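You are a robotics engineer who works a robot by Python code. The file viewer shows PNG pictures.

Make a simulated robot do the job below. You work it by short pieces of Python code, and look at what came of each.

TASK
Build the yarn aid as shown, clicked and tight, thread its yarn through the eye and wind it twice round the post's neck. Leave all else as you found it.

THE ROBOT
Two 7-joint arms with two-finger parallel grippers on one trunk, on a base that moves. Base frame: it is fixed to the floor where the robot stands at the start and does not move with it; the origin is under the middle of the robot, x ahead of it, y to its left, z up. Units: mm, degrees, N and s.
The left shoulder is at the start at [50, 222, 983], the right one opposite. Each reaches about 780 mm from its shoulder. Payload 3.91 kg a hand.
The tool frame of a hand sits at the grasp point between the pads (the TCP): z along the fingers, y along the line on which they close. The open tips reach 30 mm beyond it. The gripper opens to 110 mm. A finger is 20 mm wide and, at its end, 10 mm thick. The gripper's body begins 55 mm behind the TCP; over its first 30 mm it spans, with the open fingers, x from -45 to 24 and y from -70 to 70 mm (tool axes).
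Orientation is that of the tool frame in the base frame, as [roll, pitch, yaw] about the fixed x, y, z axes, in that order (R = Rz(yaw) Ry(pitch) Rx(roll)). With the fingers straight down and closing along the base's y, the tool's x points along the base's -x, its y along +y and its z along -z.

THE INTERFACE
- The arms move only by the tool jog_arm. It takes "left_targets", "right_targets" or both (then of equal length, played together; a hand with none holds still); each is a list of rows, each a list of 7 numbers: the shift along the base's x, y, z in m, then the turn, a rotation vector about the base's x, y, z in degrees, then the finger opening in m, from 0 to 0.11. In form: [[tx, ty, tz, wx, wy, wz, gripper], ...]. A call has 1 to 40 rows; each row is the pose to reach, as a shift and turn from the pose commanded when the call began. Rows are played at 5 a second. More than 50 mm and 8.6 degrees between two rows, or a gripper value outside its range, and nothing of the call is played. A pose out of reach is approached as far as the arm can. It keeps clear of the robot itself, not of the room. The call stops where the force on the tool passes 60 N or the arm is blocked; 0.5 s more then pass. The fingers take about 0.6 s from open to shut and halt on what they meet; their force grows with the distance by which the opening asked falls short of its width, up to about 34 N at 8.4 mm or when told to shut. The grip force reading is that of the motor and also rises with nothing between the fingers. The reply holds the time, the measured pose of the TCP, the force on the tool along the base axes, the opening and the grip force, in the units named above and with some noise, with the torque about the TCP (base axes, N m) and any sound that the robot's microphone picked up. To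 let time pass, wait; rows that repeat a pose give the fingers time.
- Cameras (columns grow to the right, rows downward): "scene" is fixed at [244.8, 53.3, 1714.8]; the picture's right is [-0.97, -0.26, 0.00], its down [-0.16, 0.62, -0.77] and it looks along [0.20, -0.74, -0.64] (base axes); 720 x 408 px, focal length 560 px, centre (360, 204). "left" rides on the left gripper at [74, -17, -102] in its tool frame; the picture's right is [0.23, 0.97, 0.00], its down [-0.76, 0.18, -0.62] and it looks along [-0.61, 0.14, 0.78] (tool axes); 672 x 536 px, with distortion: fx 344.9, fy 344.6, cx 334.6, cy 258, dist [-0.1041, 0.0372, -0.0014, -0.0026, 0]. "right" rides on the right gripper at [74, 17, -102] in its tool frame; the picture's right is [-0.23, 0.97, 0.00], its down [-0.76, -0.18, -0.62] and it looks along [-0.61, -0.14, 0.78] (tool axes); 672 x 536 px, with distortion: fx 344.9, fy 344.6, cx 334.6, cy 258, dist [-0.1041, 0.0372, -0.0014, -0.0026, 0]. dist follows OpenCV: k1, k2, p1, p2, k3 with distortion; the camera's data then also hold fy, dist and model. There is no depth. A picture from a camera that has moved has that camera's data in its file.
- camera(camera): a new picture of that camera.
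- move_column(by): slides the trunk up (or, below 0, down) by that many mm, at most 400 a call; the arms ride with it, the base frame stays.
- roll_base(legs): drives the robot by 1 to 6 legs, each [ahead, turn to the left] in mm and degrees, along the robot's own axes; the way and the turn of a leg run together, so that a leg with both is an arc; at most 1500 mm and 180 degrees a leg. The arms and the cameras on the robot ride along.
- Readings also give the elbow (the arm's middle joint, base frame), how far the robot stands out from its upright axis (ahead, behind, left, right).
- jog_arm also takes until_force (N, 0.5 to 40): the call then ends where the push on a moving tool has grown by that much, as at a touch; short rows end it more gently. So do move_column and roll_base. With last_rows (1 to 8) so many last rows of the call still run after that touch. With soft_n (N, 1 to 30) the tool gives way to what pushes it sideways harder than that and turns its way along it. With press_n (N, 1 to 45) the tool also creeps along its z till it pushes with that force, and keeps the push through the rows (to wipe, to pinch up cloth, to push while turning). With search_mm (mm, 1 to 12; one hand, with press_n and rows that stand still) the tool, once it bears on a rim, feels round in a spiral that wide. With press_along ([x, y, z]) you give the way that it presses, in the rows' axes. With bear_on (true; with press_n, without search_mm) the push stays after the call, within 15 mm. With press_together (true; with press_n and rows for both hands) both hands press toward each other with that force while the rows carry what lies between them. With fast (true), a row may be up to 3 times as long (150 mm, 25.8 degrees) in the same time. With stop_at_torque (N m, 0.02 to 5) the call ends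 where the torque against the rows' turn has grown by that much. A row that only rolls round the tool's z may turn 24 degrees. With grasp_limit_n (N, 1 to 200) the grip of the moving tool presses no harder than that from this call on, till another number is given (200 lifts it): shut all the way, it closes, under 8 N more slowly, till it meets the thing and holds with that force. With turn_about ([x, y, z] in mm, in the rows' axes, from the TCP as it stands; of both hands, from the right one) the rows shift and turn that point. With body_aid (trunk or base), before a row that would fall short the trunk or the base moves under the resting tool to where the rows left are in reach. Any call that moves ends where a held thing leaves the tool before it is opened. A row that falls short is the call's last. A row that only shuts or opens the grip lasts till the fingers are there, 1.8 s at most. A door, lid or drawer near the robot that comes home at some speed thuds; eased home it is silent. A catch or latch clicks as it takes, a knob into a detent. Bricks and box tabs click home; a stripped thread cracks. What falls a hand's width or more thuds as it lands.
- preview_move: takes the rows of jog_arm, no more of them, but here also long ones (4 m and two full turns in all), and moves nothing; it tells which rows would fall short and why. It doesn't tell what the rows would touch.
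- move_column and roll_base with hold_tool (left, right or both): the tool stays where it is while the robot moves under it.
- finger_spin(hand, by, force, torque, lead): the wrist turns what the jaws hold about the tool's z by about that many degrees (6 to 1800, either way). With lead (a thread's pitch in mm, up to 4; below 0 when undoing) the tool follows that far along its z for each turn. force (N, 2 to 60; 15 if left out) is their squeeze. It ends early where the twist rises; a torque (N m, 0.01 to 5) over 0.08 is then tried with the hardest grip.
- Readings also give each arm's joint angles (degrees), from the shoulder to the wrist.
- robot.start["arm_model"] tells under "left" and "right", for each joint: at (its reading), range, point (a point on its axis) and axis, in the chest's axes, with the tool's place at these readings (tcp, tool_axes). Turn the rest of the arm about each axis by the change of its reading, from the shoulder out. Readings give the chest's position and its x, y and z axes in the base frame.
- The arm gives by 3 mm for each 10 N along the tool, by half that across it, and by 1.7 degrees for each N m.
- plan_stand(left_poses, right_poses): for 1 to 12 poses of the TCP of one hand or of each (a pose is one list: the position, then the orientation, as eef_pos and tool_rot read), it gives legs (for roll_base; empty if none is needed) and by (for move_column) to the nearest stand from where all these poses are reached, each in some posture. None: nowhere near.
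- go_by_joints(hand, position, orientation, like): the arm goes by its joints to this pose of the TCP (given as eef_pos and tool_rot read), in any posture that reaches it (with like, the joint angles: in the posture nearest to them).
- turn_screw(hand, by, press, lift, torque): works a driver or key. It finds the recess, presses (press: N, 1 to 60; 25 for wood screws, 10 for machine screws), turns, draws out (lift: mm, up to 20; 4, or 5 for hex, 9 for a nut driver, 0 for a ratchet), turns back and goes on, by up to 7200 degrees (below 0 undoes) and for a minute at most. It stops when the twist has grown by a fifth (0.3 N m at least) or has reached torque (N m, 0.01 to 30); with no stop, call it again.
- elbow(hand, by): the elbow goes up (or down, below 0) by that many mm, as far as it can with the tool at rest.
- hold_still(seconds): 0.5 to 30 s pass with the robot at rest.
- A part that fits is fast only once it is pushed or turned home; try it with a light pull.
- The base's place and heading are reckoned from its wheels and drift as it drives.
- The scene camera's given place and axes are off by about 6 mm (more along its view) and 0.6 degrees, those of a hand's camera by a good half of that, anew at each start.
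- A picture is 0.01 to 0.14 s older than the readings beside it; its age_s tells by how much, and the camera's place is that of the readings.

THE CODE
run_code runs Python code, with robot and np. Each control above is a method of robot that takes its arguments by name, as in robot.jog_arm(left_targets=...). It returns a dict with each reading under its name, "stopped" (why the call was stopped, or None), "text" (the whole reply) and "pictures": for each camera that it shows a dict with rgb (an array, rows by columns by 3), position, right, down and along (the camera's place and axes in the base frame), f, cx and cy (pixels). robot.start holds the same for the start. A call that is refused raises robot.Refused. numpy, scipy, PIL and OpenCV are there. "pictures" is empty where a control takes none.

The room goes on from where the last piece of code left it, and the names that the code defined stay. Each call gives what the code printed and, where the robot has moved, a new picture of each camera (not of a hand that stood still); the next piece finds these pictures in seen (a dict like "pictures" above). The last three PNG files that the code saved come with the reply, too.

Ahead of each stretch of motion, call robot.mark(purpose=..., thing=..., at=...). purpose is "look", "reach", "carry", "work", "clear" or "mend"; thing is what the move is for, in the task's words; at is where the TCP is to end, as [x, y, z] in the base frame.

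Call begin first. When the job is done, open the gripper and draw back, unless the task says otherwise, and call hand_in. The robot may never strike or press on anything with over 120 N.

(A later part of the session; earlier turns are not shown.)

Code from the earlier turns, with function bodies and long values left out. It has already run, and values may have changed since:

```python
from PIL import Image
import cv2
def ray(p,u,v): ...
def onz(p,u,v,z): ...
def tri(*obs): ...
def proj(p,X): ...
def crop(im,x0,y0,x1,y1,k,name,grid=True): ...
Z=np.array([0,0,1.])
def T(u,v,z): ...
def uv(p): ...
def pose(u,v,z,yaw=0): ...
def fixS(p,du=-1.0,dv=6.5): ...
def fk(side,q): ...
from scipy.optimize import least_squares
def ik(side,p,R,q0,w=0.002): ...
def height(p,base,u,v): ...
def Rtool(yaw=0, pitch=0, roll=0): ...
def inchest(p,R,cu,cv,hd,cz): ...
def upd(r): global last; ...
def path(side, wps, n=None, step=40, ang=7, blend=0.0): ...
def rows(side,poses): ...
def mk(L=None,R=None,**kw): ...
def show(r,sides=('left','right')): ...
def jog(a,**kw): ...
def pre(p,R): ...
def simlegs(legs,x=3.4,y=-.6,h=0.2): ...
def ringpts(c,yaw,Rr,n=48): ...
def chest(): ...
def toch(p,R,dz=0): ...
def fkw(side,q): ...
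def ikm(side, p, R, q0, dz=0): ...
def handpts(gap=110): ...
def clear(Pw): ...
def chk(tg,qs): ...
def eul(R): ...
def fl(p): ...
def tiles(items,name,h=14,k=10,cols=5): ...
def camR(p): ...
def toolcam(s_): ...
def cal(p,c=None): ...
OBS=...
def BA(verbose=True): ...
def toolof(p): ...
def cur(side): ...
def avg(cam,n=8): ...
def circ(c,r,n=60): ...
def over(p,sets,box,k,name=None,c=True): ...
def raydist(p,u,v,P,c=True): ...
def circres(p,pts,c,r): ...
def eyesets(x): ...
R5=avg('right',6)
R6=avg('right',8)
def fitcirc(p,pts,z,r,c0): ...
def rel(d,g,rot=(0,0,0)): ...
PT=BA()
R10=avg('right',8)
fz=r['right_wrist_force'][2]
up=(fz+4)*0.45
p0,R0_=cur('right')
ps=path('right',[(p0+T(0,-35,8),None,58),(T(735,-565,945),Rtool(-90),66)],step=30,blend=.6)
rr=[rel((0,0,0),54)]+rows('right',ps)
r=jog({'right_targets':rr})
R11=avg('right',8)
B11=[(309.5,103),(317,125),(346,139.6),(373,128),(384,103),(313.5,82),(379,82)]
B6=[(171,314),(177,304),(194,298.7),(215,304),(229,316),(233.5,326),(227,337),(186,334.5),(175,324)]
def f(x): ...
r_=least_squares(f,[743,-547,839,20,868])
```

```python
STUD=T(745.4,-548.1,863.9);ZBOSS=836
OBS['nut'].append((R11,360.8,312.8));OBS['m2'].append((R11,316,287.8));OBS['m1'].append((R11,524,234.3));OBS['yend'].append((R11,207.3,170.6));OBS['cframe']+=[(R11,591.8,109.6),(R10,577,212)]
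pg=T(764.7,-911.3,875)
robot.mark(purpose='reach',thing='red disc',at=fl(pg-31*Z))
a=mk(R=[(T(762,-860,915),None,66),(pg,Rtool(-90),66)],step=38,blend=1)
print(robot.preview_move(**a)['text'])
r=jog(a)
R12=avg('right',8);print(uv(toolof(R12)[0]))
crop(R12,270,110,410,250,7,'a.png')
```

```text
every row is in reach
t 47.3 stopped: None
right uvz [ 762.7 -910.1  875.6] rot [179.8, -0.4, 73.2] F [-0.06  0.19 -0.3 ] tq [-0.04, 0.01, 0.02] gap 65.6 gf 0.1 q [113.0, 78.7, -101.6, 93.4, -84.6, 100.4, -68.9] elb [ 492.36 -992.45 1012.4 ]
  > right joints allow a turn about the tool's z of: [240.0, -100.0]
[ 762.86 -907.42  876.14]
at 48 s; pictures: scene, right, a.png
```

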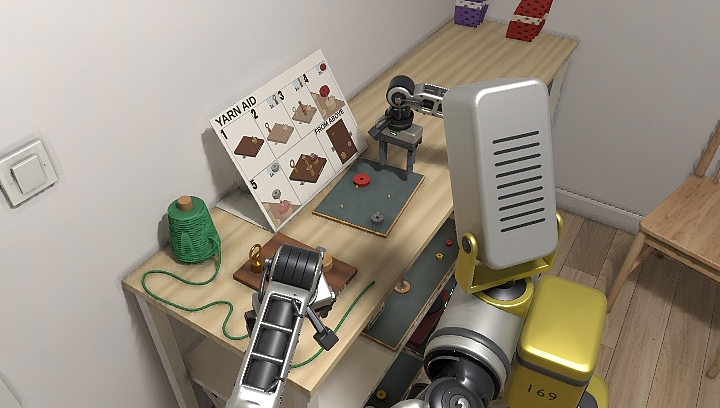

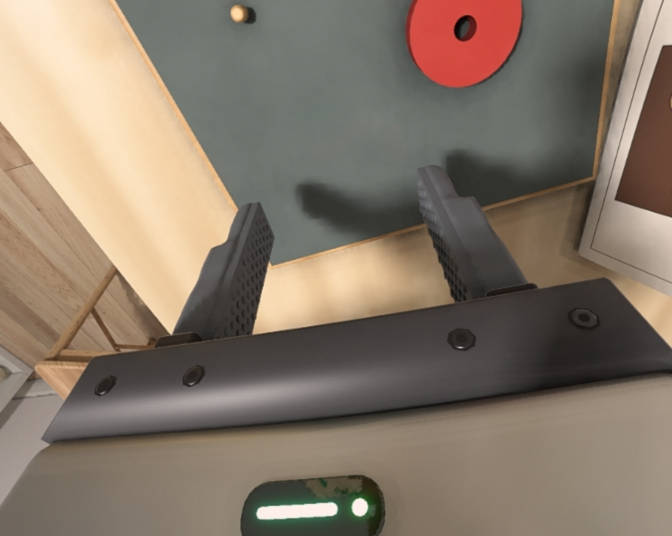

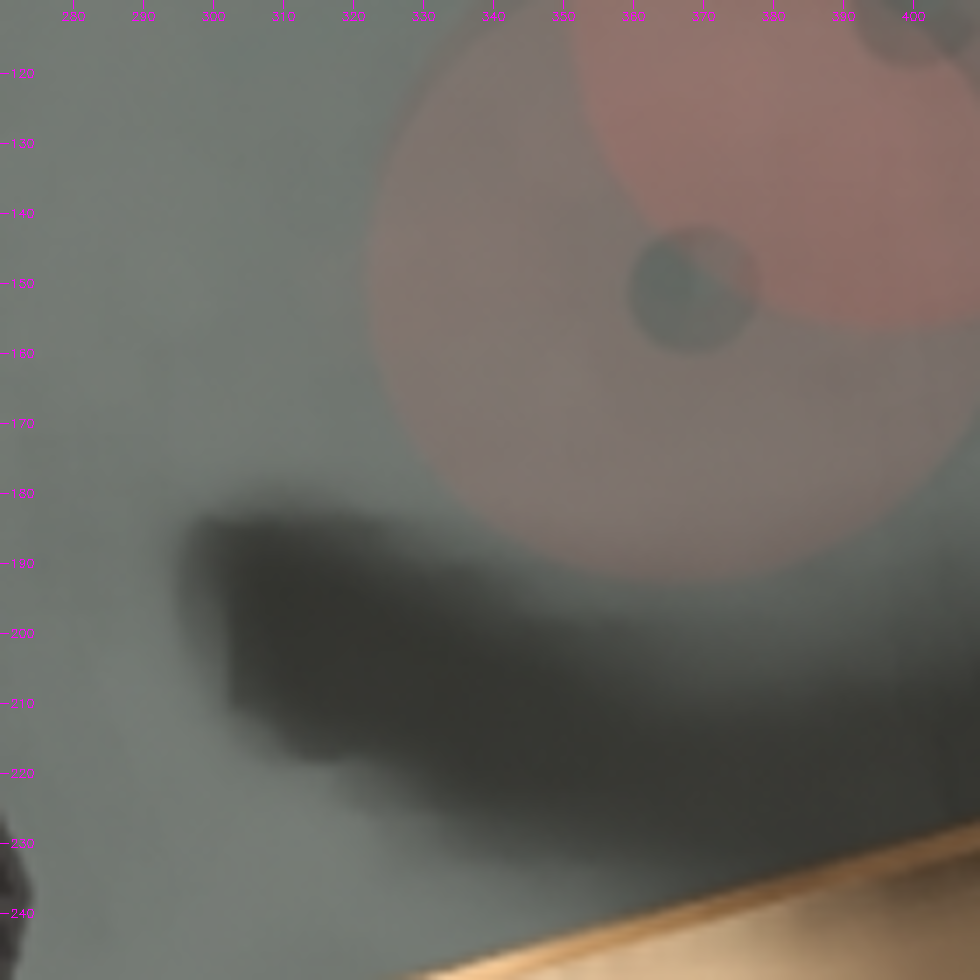

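```python
Ra=avg('right',3);Rb=avg('right',3)
def redc(p):
    im=p['rgb'].astype(int);m=(im[...,0]>150)&(im[...,1]<100)&(im[...,2]<100);ys,xs=np.nonzero(m);return xs.mean(),ys.mean(),m.sum()
print(redc(seen['right']),redc(Ra),redc(Rb))
R12=avg('right',6);S3=avg('scene',4)
crop(R12,390,0,540,100,7,'a.png');crop(S3,300,130,440,250,8,'b.png')
print(uv(toolof(R12)[0]),uv(onz(cal(R12),465.5,28,822)),uv(onz(cal(R12),238,15,817.5)),uv(PT['peg2']))
```

```text
(np.float64(462.5), np.float64(38.41055834876951), np.int64(7558)) (np.float64(462.5204338050522), np.float64(38.41330511837059), np.int64(7561)) (np.float64(462.5264340470526), np.float64(38.40232619614063), np.int64(7566))
[ 762.84 -907.39  876.17] [ 825.77 -854.85  822.  ] [ 739.86 -831.02  817.5 ] [ 740.67 -831.15  817.35]
at 48 s; pictures: a.png, b.png
```

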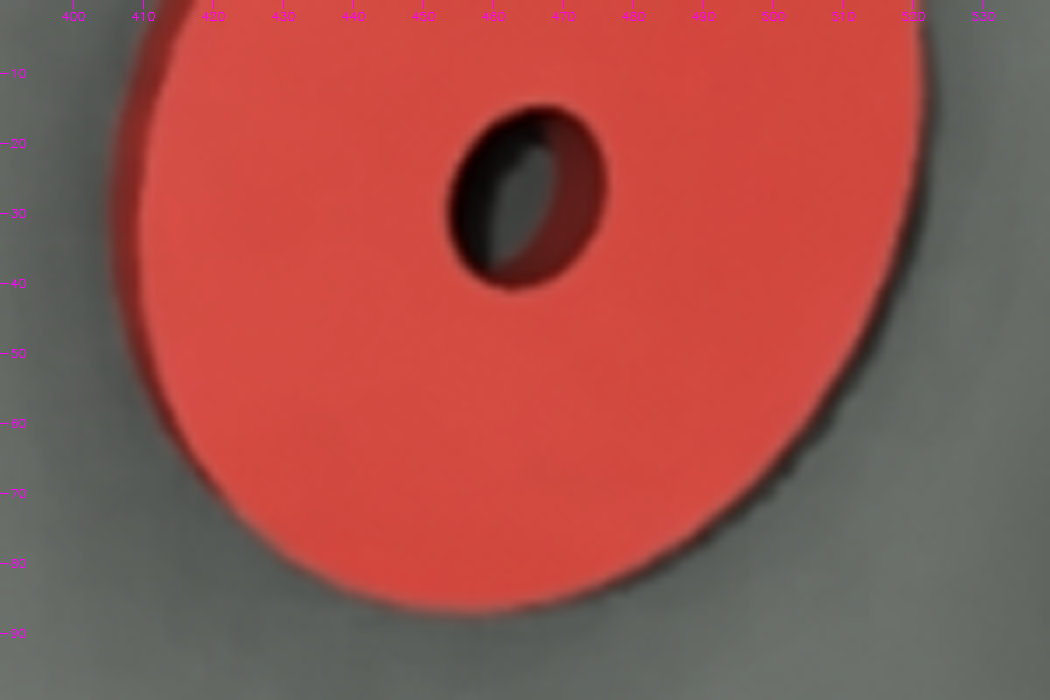

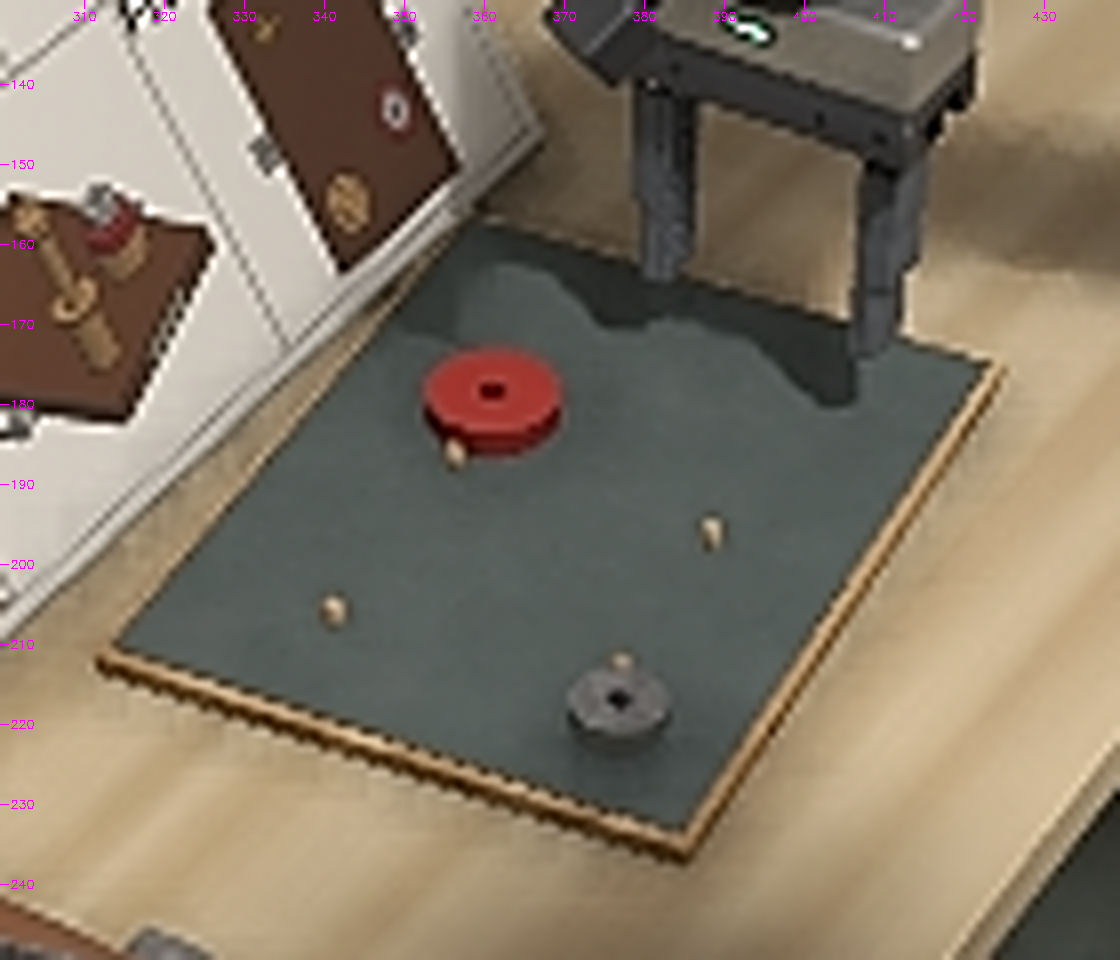

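```python
pd=uv(onz(cal(R12),464.7,27.8,822))
pg=T(pd[0]+0.4,pd[1],843.3)
robot.mark(purpose='reach',thing='red disc',at=fl(pg))
a=mk(R=[(pg+26*Z,Rtool(-90),64),(pg,Rtool(-90),60)],step=22,blend=.6)
r=jog(a)
R13=avg('right',5);p,R=toolof(R13);print(uv(p),eul(R))
crop(R13,270,130,420,270,7,'a.png')
```

```text
t 49.1 stopped: None
right uvz [ 826.37 -857.34  844.1 ] rot [-179.9, 0.4, 73.1] F [ 0.4 -0.3 -0.1] tq [-0.01, 0.03, 0.03] gap 59.8 gf 0.0 q [108.8, 63.8, -106.5, 82.9, -82.2, 91.8, -65.7] elb [ 556.18 -954.38 1021.5 ]
  > right joints allow a turn about the tool's z of: [240.0, -100.0]
[ 827.22 -855.84  843.09] [-179.83611038919338, 0.2663950141152414, 73.18750528837698]
at 49 s; pictures: scene, right, a.png
```

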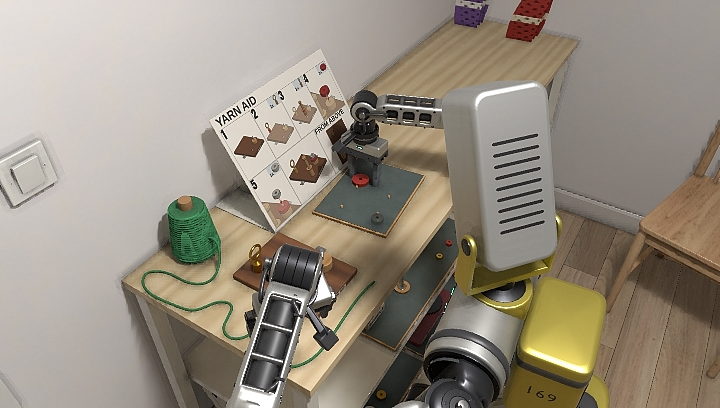

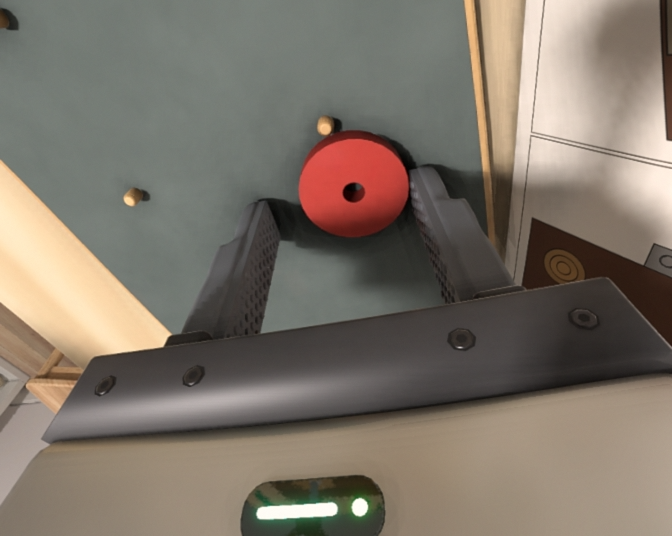

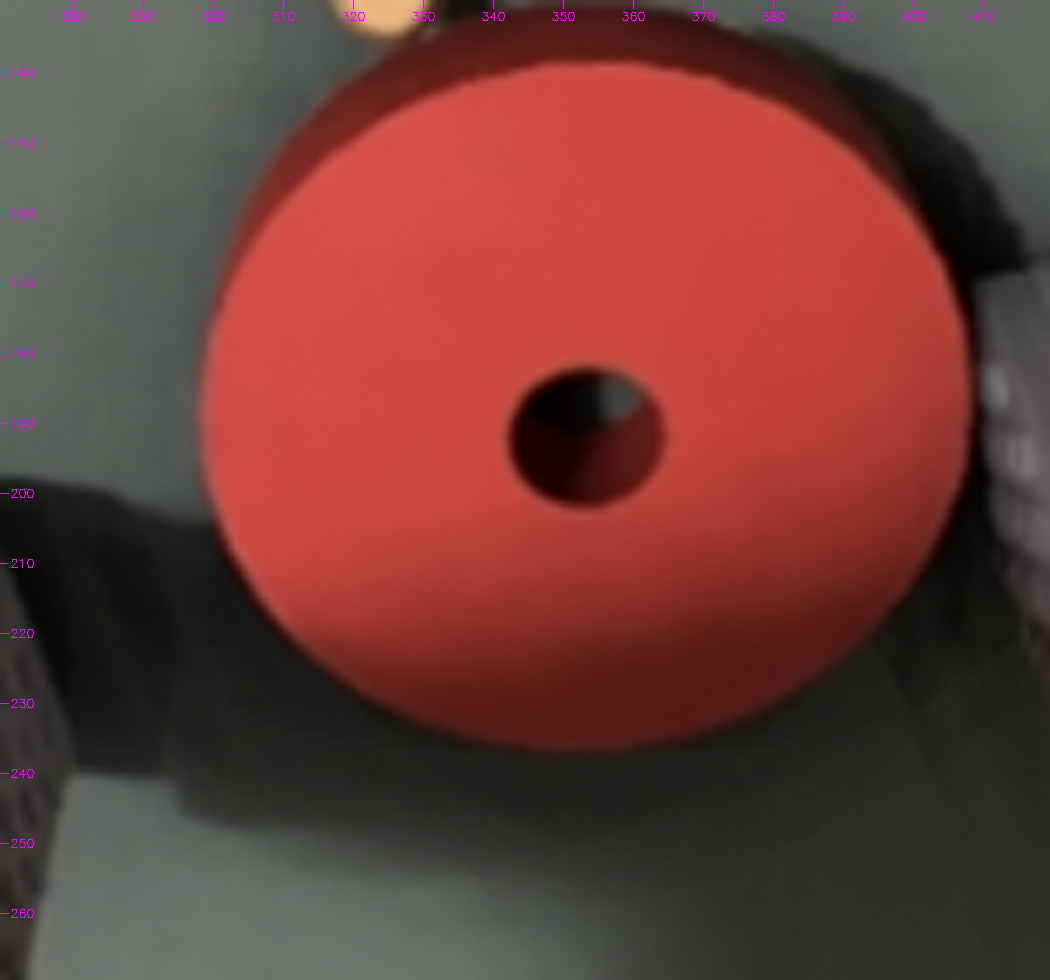

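```python
X,e=tri((cal(R12),464.7,27.8),(cal(R13),353.3,192));print(uv(X),e)
for z in(820,822,824): print(uv(onz(cal(R13),353.3,192,z)),uv(onz(cal(R12),464.7,27.8,z)))
print('peg2',uv(onz(cal(R13),130.5,200,817.5)),uv(PT['peg2']))
print('postpeg',uv(onz(cal(R13),324.5,128,817.5)))
S4=avg('scene',4);Image.fromarray(np.hstack([cv2.resize(s['rgb'][165:200,345:380],None,fx=16,fy=16,interpolation=cv2.INTER_CUBIC) for s in(S3,S4)])).save('a.png')
```

```text
[ 832.65 -858.09  800.09] [0.7, 0.7]
[ 834.49 -847.97  820.  ] [ 826.07 -854.98  820.  ]
[ 834.63 -846.9   822.  ] [ 825.46 -854.72  822.  ]
[ 834.76 -845.84  824.  ] [ 824.85 -854.45  824.  ]
peg2 [ 740.78 -830.73  817.5 ] [ 740.67 -831.15  817.35]
postpeg [ 829.3  -821.11  817.5 ]
at 49 s; pictures: a.png
```

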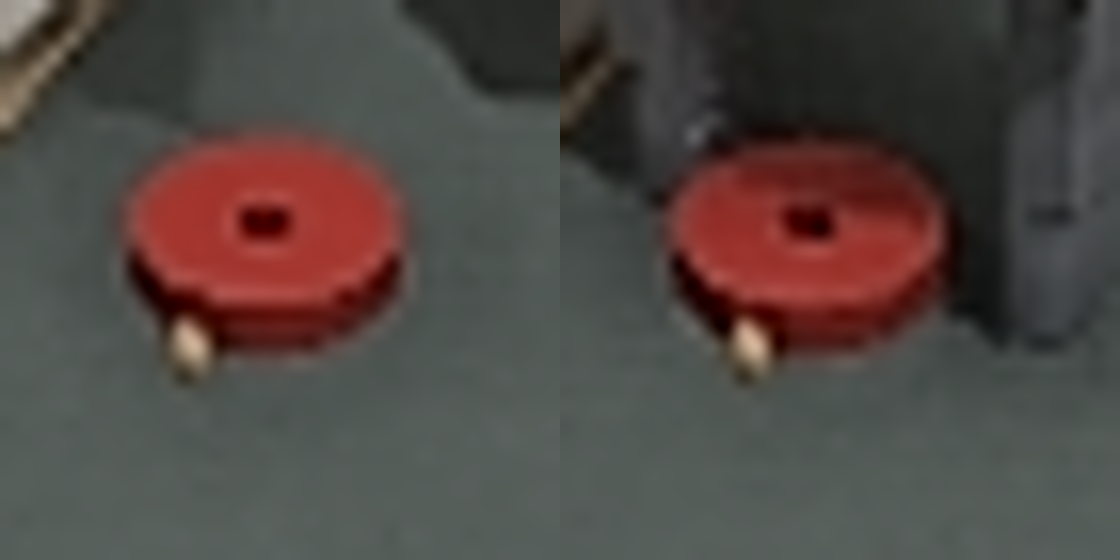

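```python
Ra=avg('right',2);print(redc(R13),redc(Ra))
D13=[(353,138.3),(320,149.5),(298,189),(312,222),(353,237),(393,221),(408.3,188),(391,152)]
def f(x): return circres(R13,D13,T(x[0],x[1],x[2]),x[3])+circres(R13,[(353,130.4),(322,141),(307,154),(380,136.5)],T(x[0],x[1],811.5),x[3])
r_=least_squares(f,[834,-847,822,21]);print(r_.x,np.std(r_.fun));DISC=r_.x
pg=T(DISC[0],DISC[1],843.2)
robot.mark(purpose='reach',thing='red disc',at=fl(pg))
a=mk(R=[(pg,Rtool(-90),60)],n=2);rr=a['right_targets'];rr.append(rr[-1][:6]+[0.06]);rr.append(rr[-1][:6]+[0.0])
r=jog(a)
R14=avg('right',5);p,R=toolof(R14);print(uv(p),eul(R))
crop(R14,270,130,420,270,7,'a.png')
```

```text
(np.float64(349.9137273593899), np.float64(178.28137909119798), np.int64(6294)) (np.float64(349.8166106577052), np.float64(178.1102576412226), np.int64(6249))
[ 834.39 -847.93  820.45   22.07] 0.1637292490775798
t 50.8 stopped: None
right uvz [ 835.63 -848.91  843.5 ] rot [179.9, -0.3, 73.1] F [-0.68  0.53 -0.5 ] tq [0.01, -0.04, 0.01] gap 42.0 gf 33.6 q [108.2, 62.2, -106.0, 81.3, -81.4, 91.2, -65.7] elb [ 564.15 -953.44 1023.8 ]
  > right joints allow a turn about the tool's z of: [240.0, -100.0]
[ 835.23 -849.01  843.4 ] [179.9525296101036, -0.38028505470833585, 73.1426037208519]
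at 51 s; pictures: scene, right, a.png
```

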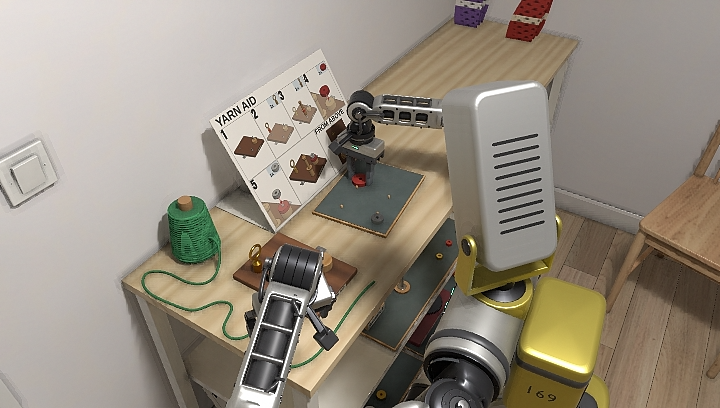

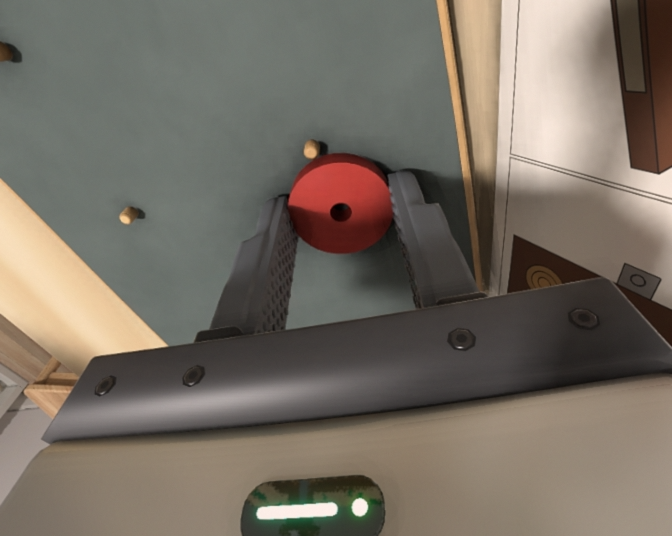

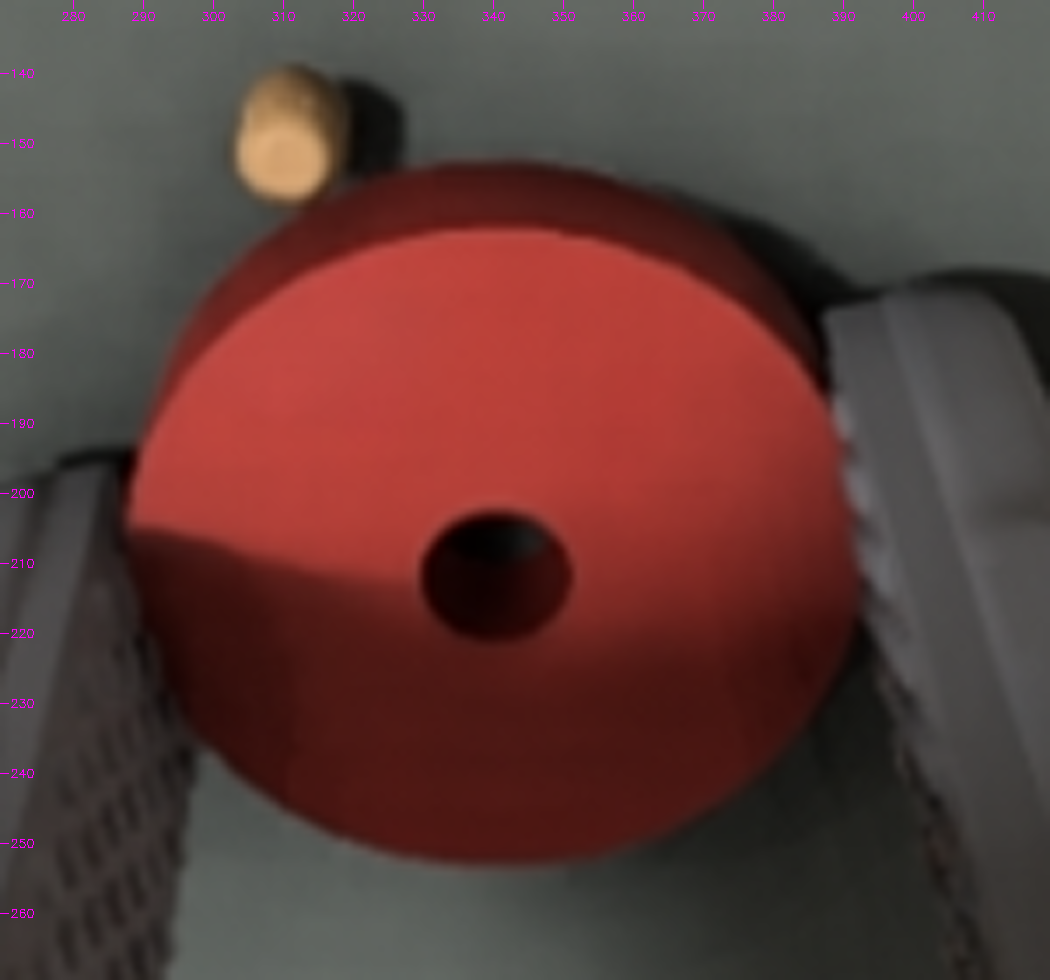

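```python
tc=toolcam('right');h=onz(cal(tc),340.4,211.7,22.6);print('hole in tool',h)
offd=np.array([h[0],h[1],32.0]);Rd=Rtool(-90)
p0,_=cur('right')
ph=STUD+7*Z-Rd@offd
robot.mark(purpose='carry',thing='red disc',at=fl(ph))
a=mk(R=[(p0+40*Z,None,0),(ph+T(12,-60,16),Rd,0),(ph+6*Z,Rd,0),(ph,Rd,0)],step=32,blend=.6)
print(robot.preview_move(**a)['text'])
r=jog(a)
R15=avg('right',6);p,R=toolof(R15);print(uv(p),eul(R),uv(p+R@offd-STUD))
L10=avg('left',6)
over(R15,[circ(STUD,3.8,24),circ(T(745.4,-548.1,ZBOSS),21.6),circ(T(745.4,-548.1,817),21.6)],(270,110,420,270),6,'a.png')
tiles([(R15,*proj(cal(R15),PT[n])[0]) for n in('yend','b2','cframe')],'b.png',cols=3)
```

```text
hole in tool [ 0.4  0.3 22.6]
every row is in reach
t 53.7 stopped: None
right uvz [ 743.99 -548.16  900.7 ] rot [-179.8, 0.1, 73.1] F [0.27 0.5  0.  ] tq [-0.01, 0.01, 0.01] gap 42.0 gf 34.1 q [113.9, 30.2, -99.5, 99.5, -69.1, 89.8, -16.1] elb [ 643.97 -819.24 1083.5 ]
  > right joints allow a turn about the tool's z of: [210.0, -160.0]
[ 744.63 -549.82  900.7 ] [-179.75192556503742, 0.09426667092585285, 73.04259062416747] [-0.61 -1.37  4.8 ]
at 54 s; pictures: scene, right, a.png, b.png
```

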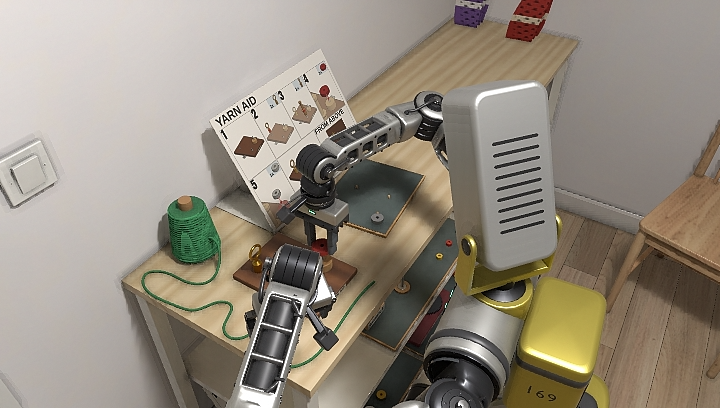

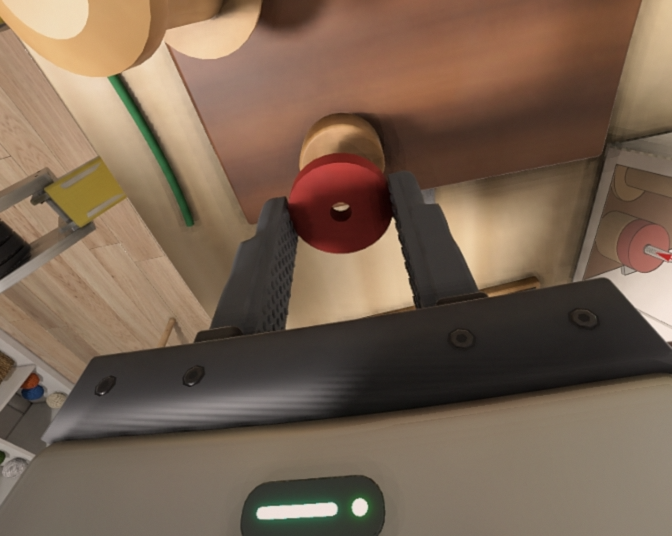

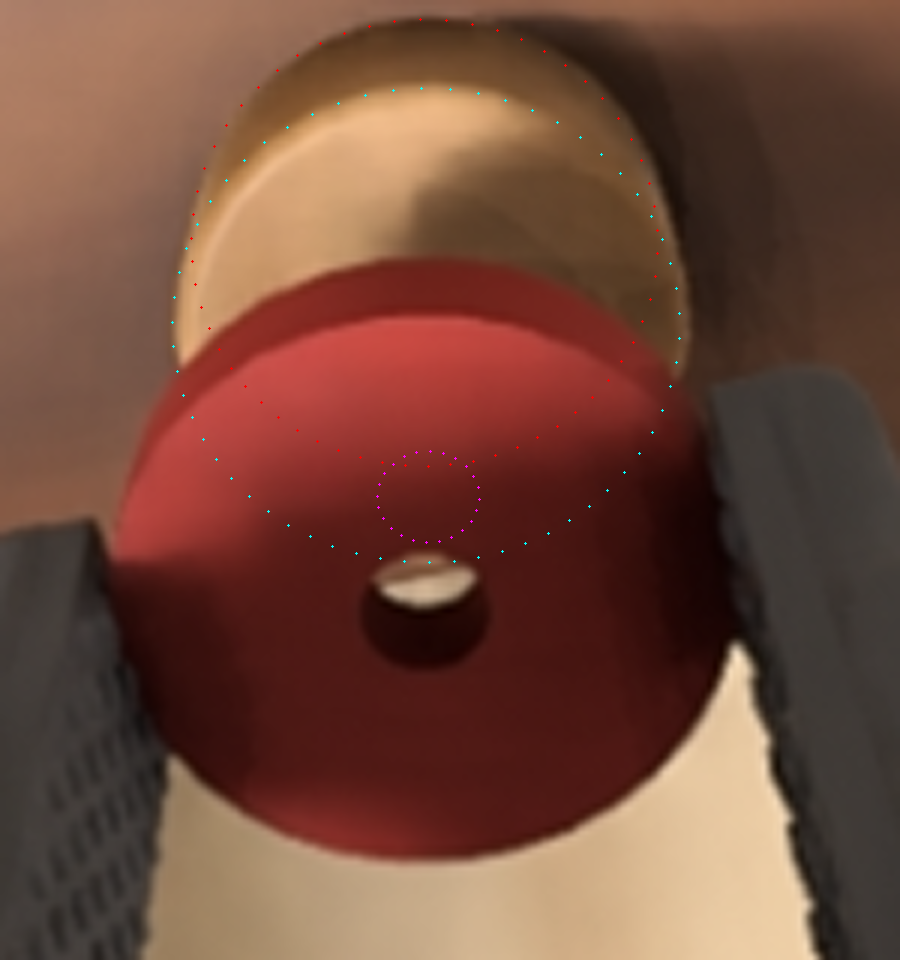

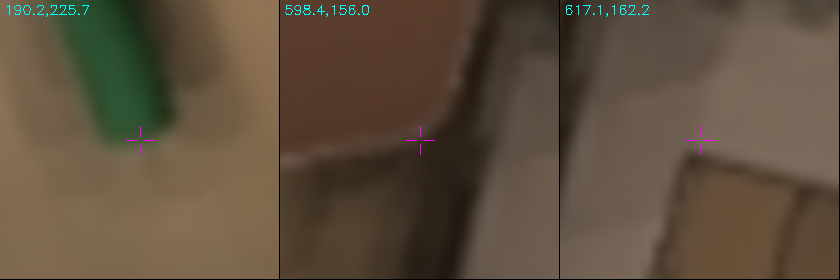

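```python
p0,_=cur('right')
robot.mark(purpose='carry',thing='red disc',at=fl(p0+T(1,1.4,-33)))
rr=[rel((1.0,1.4,-z),0) for z in (2,4,7,11,16,21,26,30,33,35.5)]
r=jog({'right_targets':rr},until_force=4)
p,R=cur('right');print(uv(p),uv(p-p0),uv(p+R@offd-STUD))
R16=avg('right',5);crop(R16,270,130,420,270,7,'a.png')
```

```text
t 56.4 stopped: stopped in row 10 (right hand): the force on the tool changed by as much as was asked; the commanded pose now lies on the row's line, as far along as the tool got
right uvz [ 745.67 -547.86  868.4 ] rot [-179.8, 0.2, 73.1] F [-0.47 -0.87  0.3 ] tq [0.03, -0.01, 0.03] gap 42.0 gf 33.9 q [110.7, 30.2, -101.0, 100.9, -72.4, 86.6, -15.2] elb [ 649.95 -821.4  1070.5 ]
  > right joints allow a turn about the tool's z of: [210.0, -160.0]
  > stopped in row 10 (right hand): the force on the tool changed by as much as was asked; the commanded pose now lies on the row's line, as far along as the tool got
[ 746.1  -547.46  869.21] [  1.48   2.36 -31.48] [  0.87   0.89 -26.69]
at 56 s; pictures: scene, right, a.png
```

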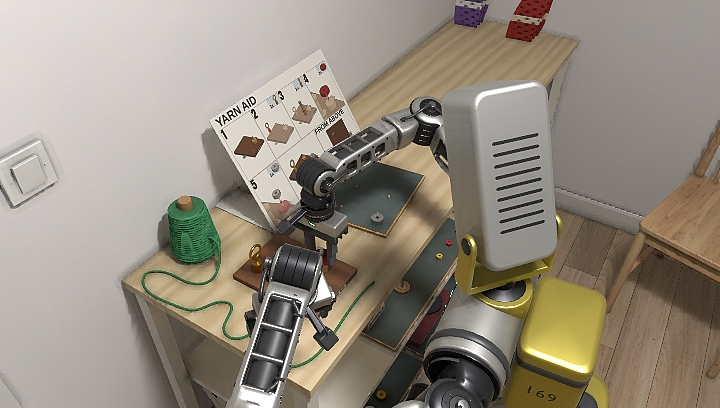

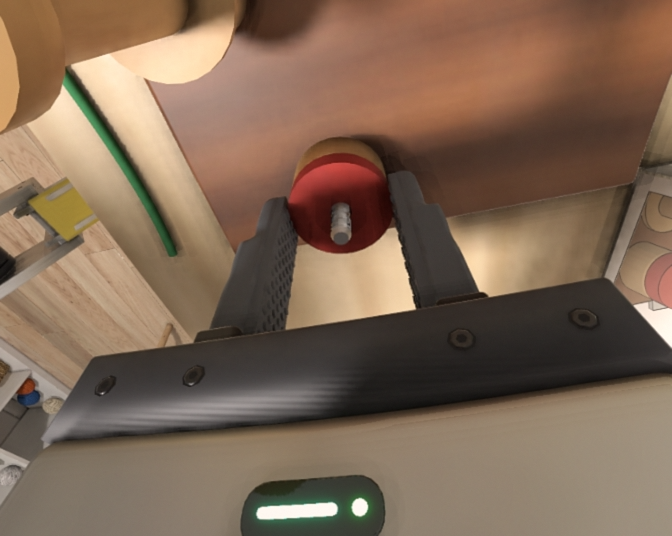

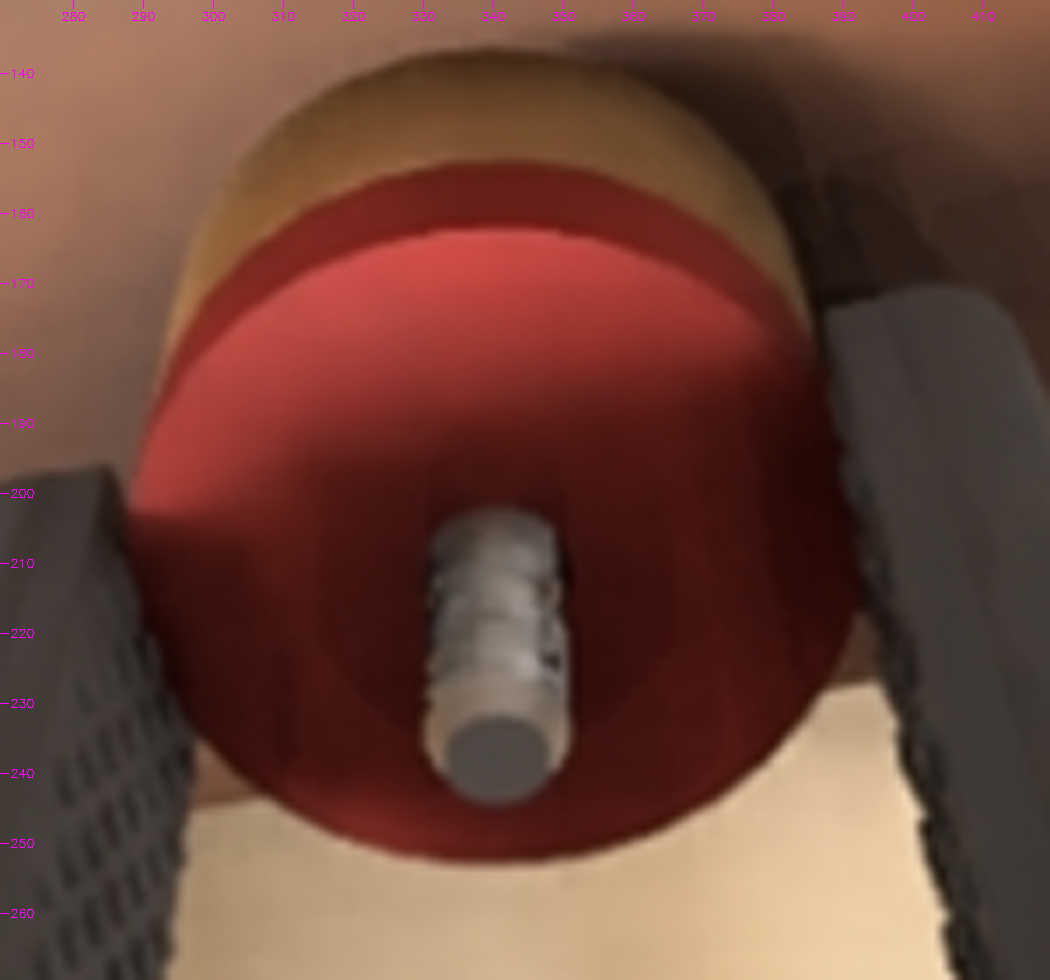

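```python
pc=cal(R16);hb=onz(pc,340.4,211.7,toolof(R16)[0][2]-22.6);print('disc top',uv(hb),'stud top z',height(pc,hb,340.5,237.8))
for y in(202,205,208,211,215,219,223,227,231): 
    o,d=ray(pc,340,y);b=hb+T(0.9,3.8,0);t=((b-o)[:2]@d[:2])/(d[:2]@d[:2]);print(y,round((o+t*d)[2],1),end='; ')
crop(R16,322,195,360,250,18,'a.png');crop(R5,70,190,195,290,8,'b.png')
```

```text
disc top [ 746.31 -547.16  846.61] stud top z 865.2230393828796
202 845.4; 205 847.8; 208 850.2; 211 852.5; 215 855.4; 219 858.3; 223 861.1; 227 863.8; 231 866.4;
at 56 s; pictures: a.png, b.png
```

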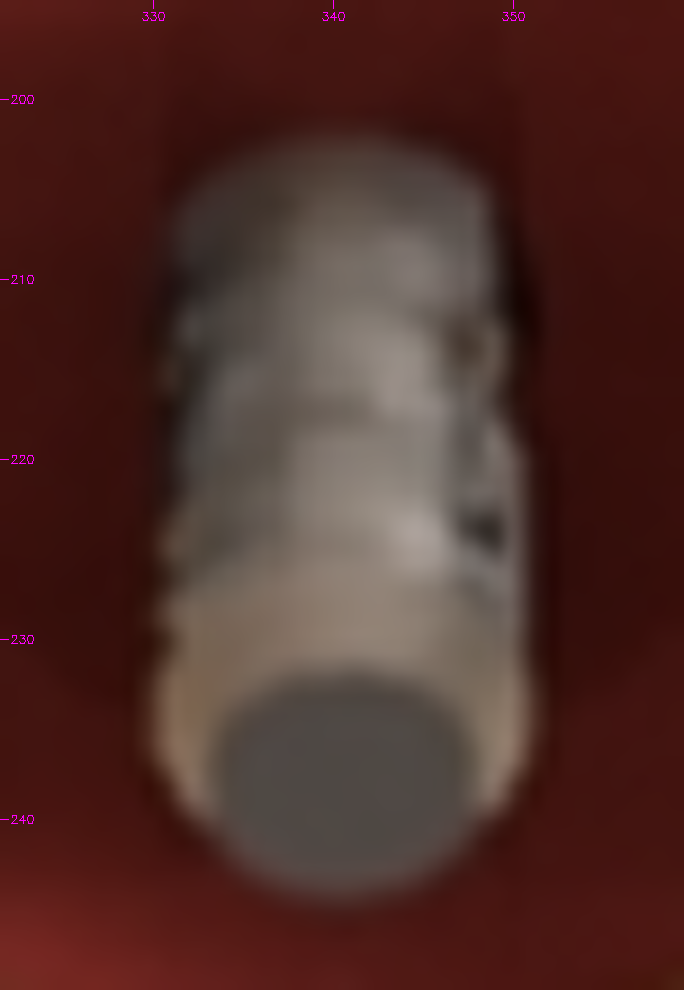

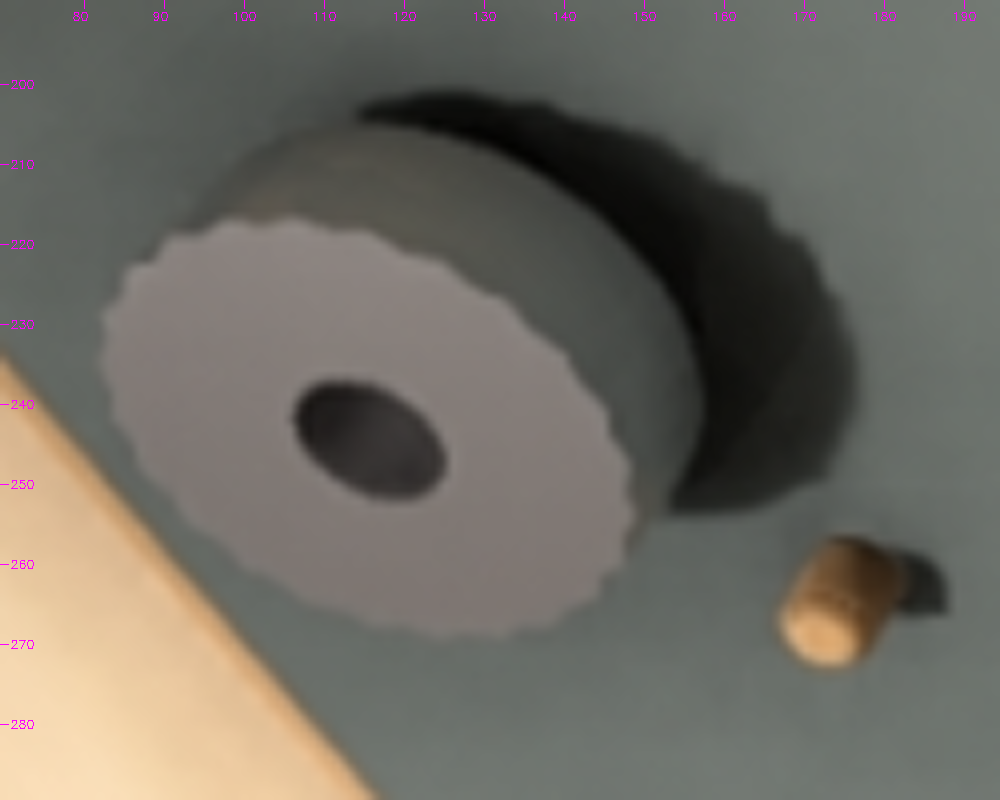

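```python
STUD2=np.array([hb[0],hb[1],865.0]);ZD=846.6
p0,R0_=cur('right')
pn=PT['nut'].copy();pn[2]=846.5
robot.mark(purpose='clear',thing='red disc',at=fl(p0+40*Z))
ps=path('right',[(p0+40*Z,None,56),(pn+T(4,50,52),Rtool(-90),52),(pn+24*Z,Rtool(-90),50)],step=32,blend=.7)
rr=[rel((0,0,0),56)]+rows('right',ps);rr[1][6]=0.056
r=jog({'right_targets':rr[:3]})
robot.mark(purpose='reach',thing='nut',at=fl(pn))
r=jog(mk(R=[(pn+T(4,50,52),Rtool(-90),52),(pn+24*Z,Rtool(-90),50)],step=32,blend=.7))
Ra=avg('right',1);R17=avg('right',5);Rb=avg('right',1);p,R=toolof(R17);print(uv(p),eul(R),np.abs(Ra['rgb'].astype(int)-Rb['rgb']).mean())
crop(R17,280,110,400,230,8,'a.png')
```

```text
t 57.7 stopped: None
right uvz [ 741.17 -567.19  908.  ] rot [-179.8, 0.1, 73.2] F [-0.1  -0.35 -0.4 ] tq [-0.01, -0.04, 0.01] gap 56.0 gf 0.0 q [114.3, 33.7, -98.3, 101.6, -69.1, 91.5, -17.0] elb [ 640.78 -836.7  1084.1 ]
  > right joints allow a turn about the tool's z of: [210.0, -160.0]
t 59.5 stopped: None
right uvz [ 720.88 -735.95  870.3 ] rot [-179.9, -0.1, 73.1] F [-0.19 -0.06  1.3 ] tq [0.04, 0.0, 0.03] gap 50.5 gf 0.0 q [113.8, 65.9, -102.1, 116.0, -77.0, 94.5, -34.0] elb [ 548.57 -960.65 1032.6 ]
  > right joints allow a turn about the tool's z of: [210.0, -140.0]
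[ 722.32 -735.21  869.95] [-179.9231583676754, -0.05397455401678518, 73.03552193801663] 1.244153118336887
at 60 s; pictures: scene, right, a.png
```

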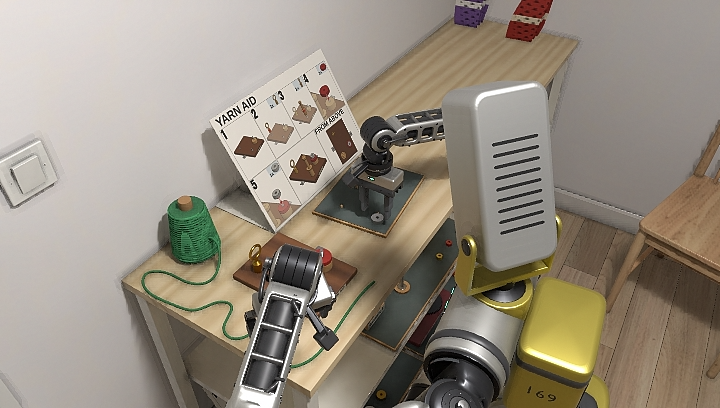

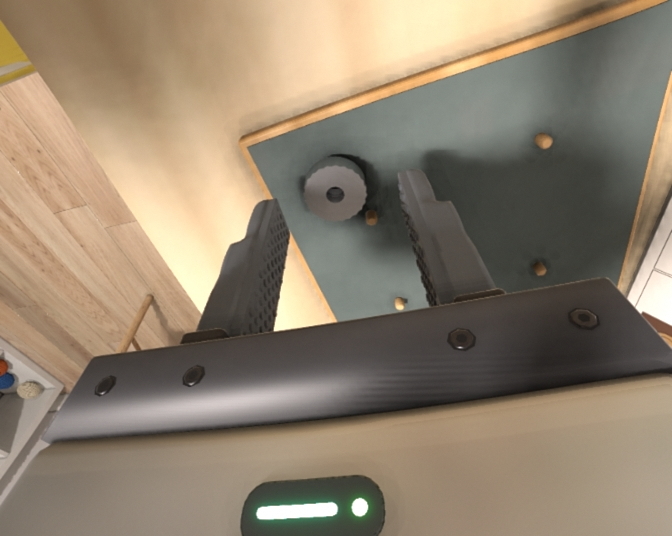

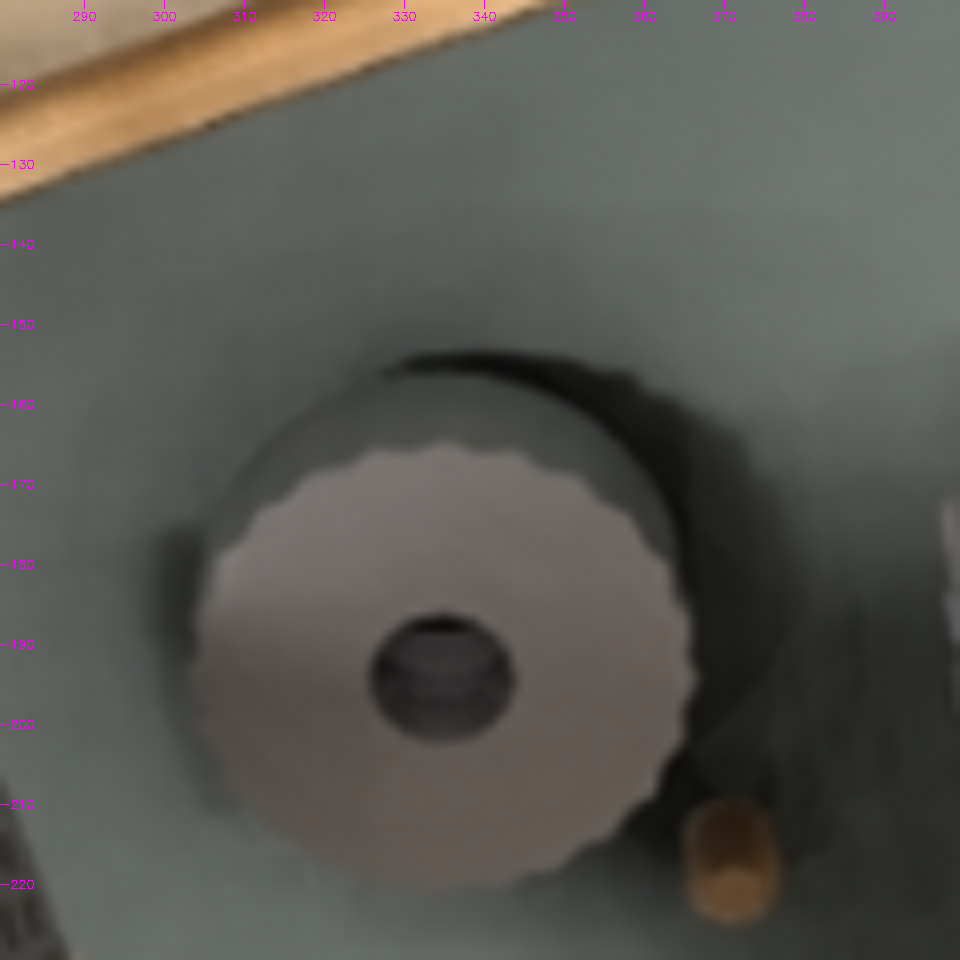

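```python
c=onz(cal(R17),334.8,194.3,826.3);print(uv(c),uv(onz(cal(R17),370.7,221.5,817.8)),uv(PT['peg1']))
r_=least_squares(lambda x:circres(R17,[(335,165),(304,192),(366.3,194),(335,221.3)],c,x[0])+circres(R17,[(335,156),(315,164),(355,163)],np.array([c[0],c[1],x[1]]),x[0]),[15,815]);print(r_.x)
pg=np.array([c[0],c[1],846.0])
a=mk(R=[(pg+10*Z,Rtool(-90),46),(pg,Rtool(-90),44)],step=12);rr=a['right_targets'];rr.append(rr[-1][:6]+[0.044])
r=jog(a)
R18=avg('right',4);p,R=toolof(R18);print(uv(p),eul(R))
crop(R18,280,150,400,270,8,'a.png')
```

```text
[ 719.48 -737.33  826.3 ] [ 733.09 -761.68  817.8 ] [ 733.09 -761.59  818.02]
[ 14.76 816.42]
t 60.5 stopped: None
right uvz [ 717.16 -738.85  845.8 ] rot [179.8, 0.1, 73.5] F [ 0.44  0.97 -0.5 ] tq [-0.01, 0.0, -0.02] gap 44.4 gf 0.1 q [111.2, 67.4, -103.2, 118.2, -80.1, 92.0, -34.0] elb [ 539.61 -963.14 1023.  ]
  > right joints allow a turn about the tool's z of: [200.0, -130.0]
[ 717.75 -738.84  845.72] [179.86821125643442, 0.2798255609534908, 73.46204901811791]
at 60 s; pictures: scene, right, a.png
```

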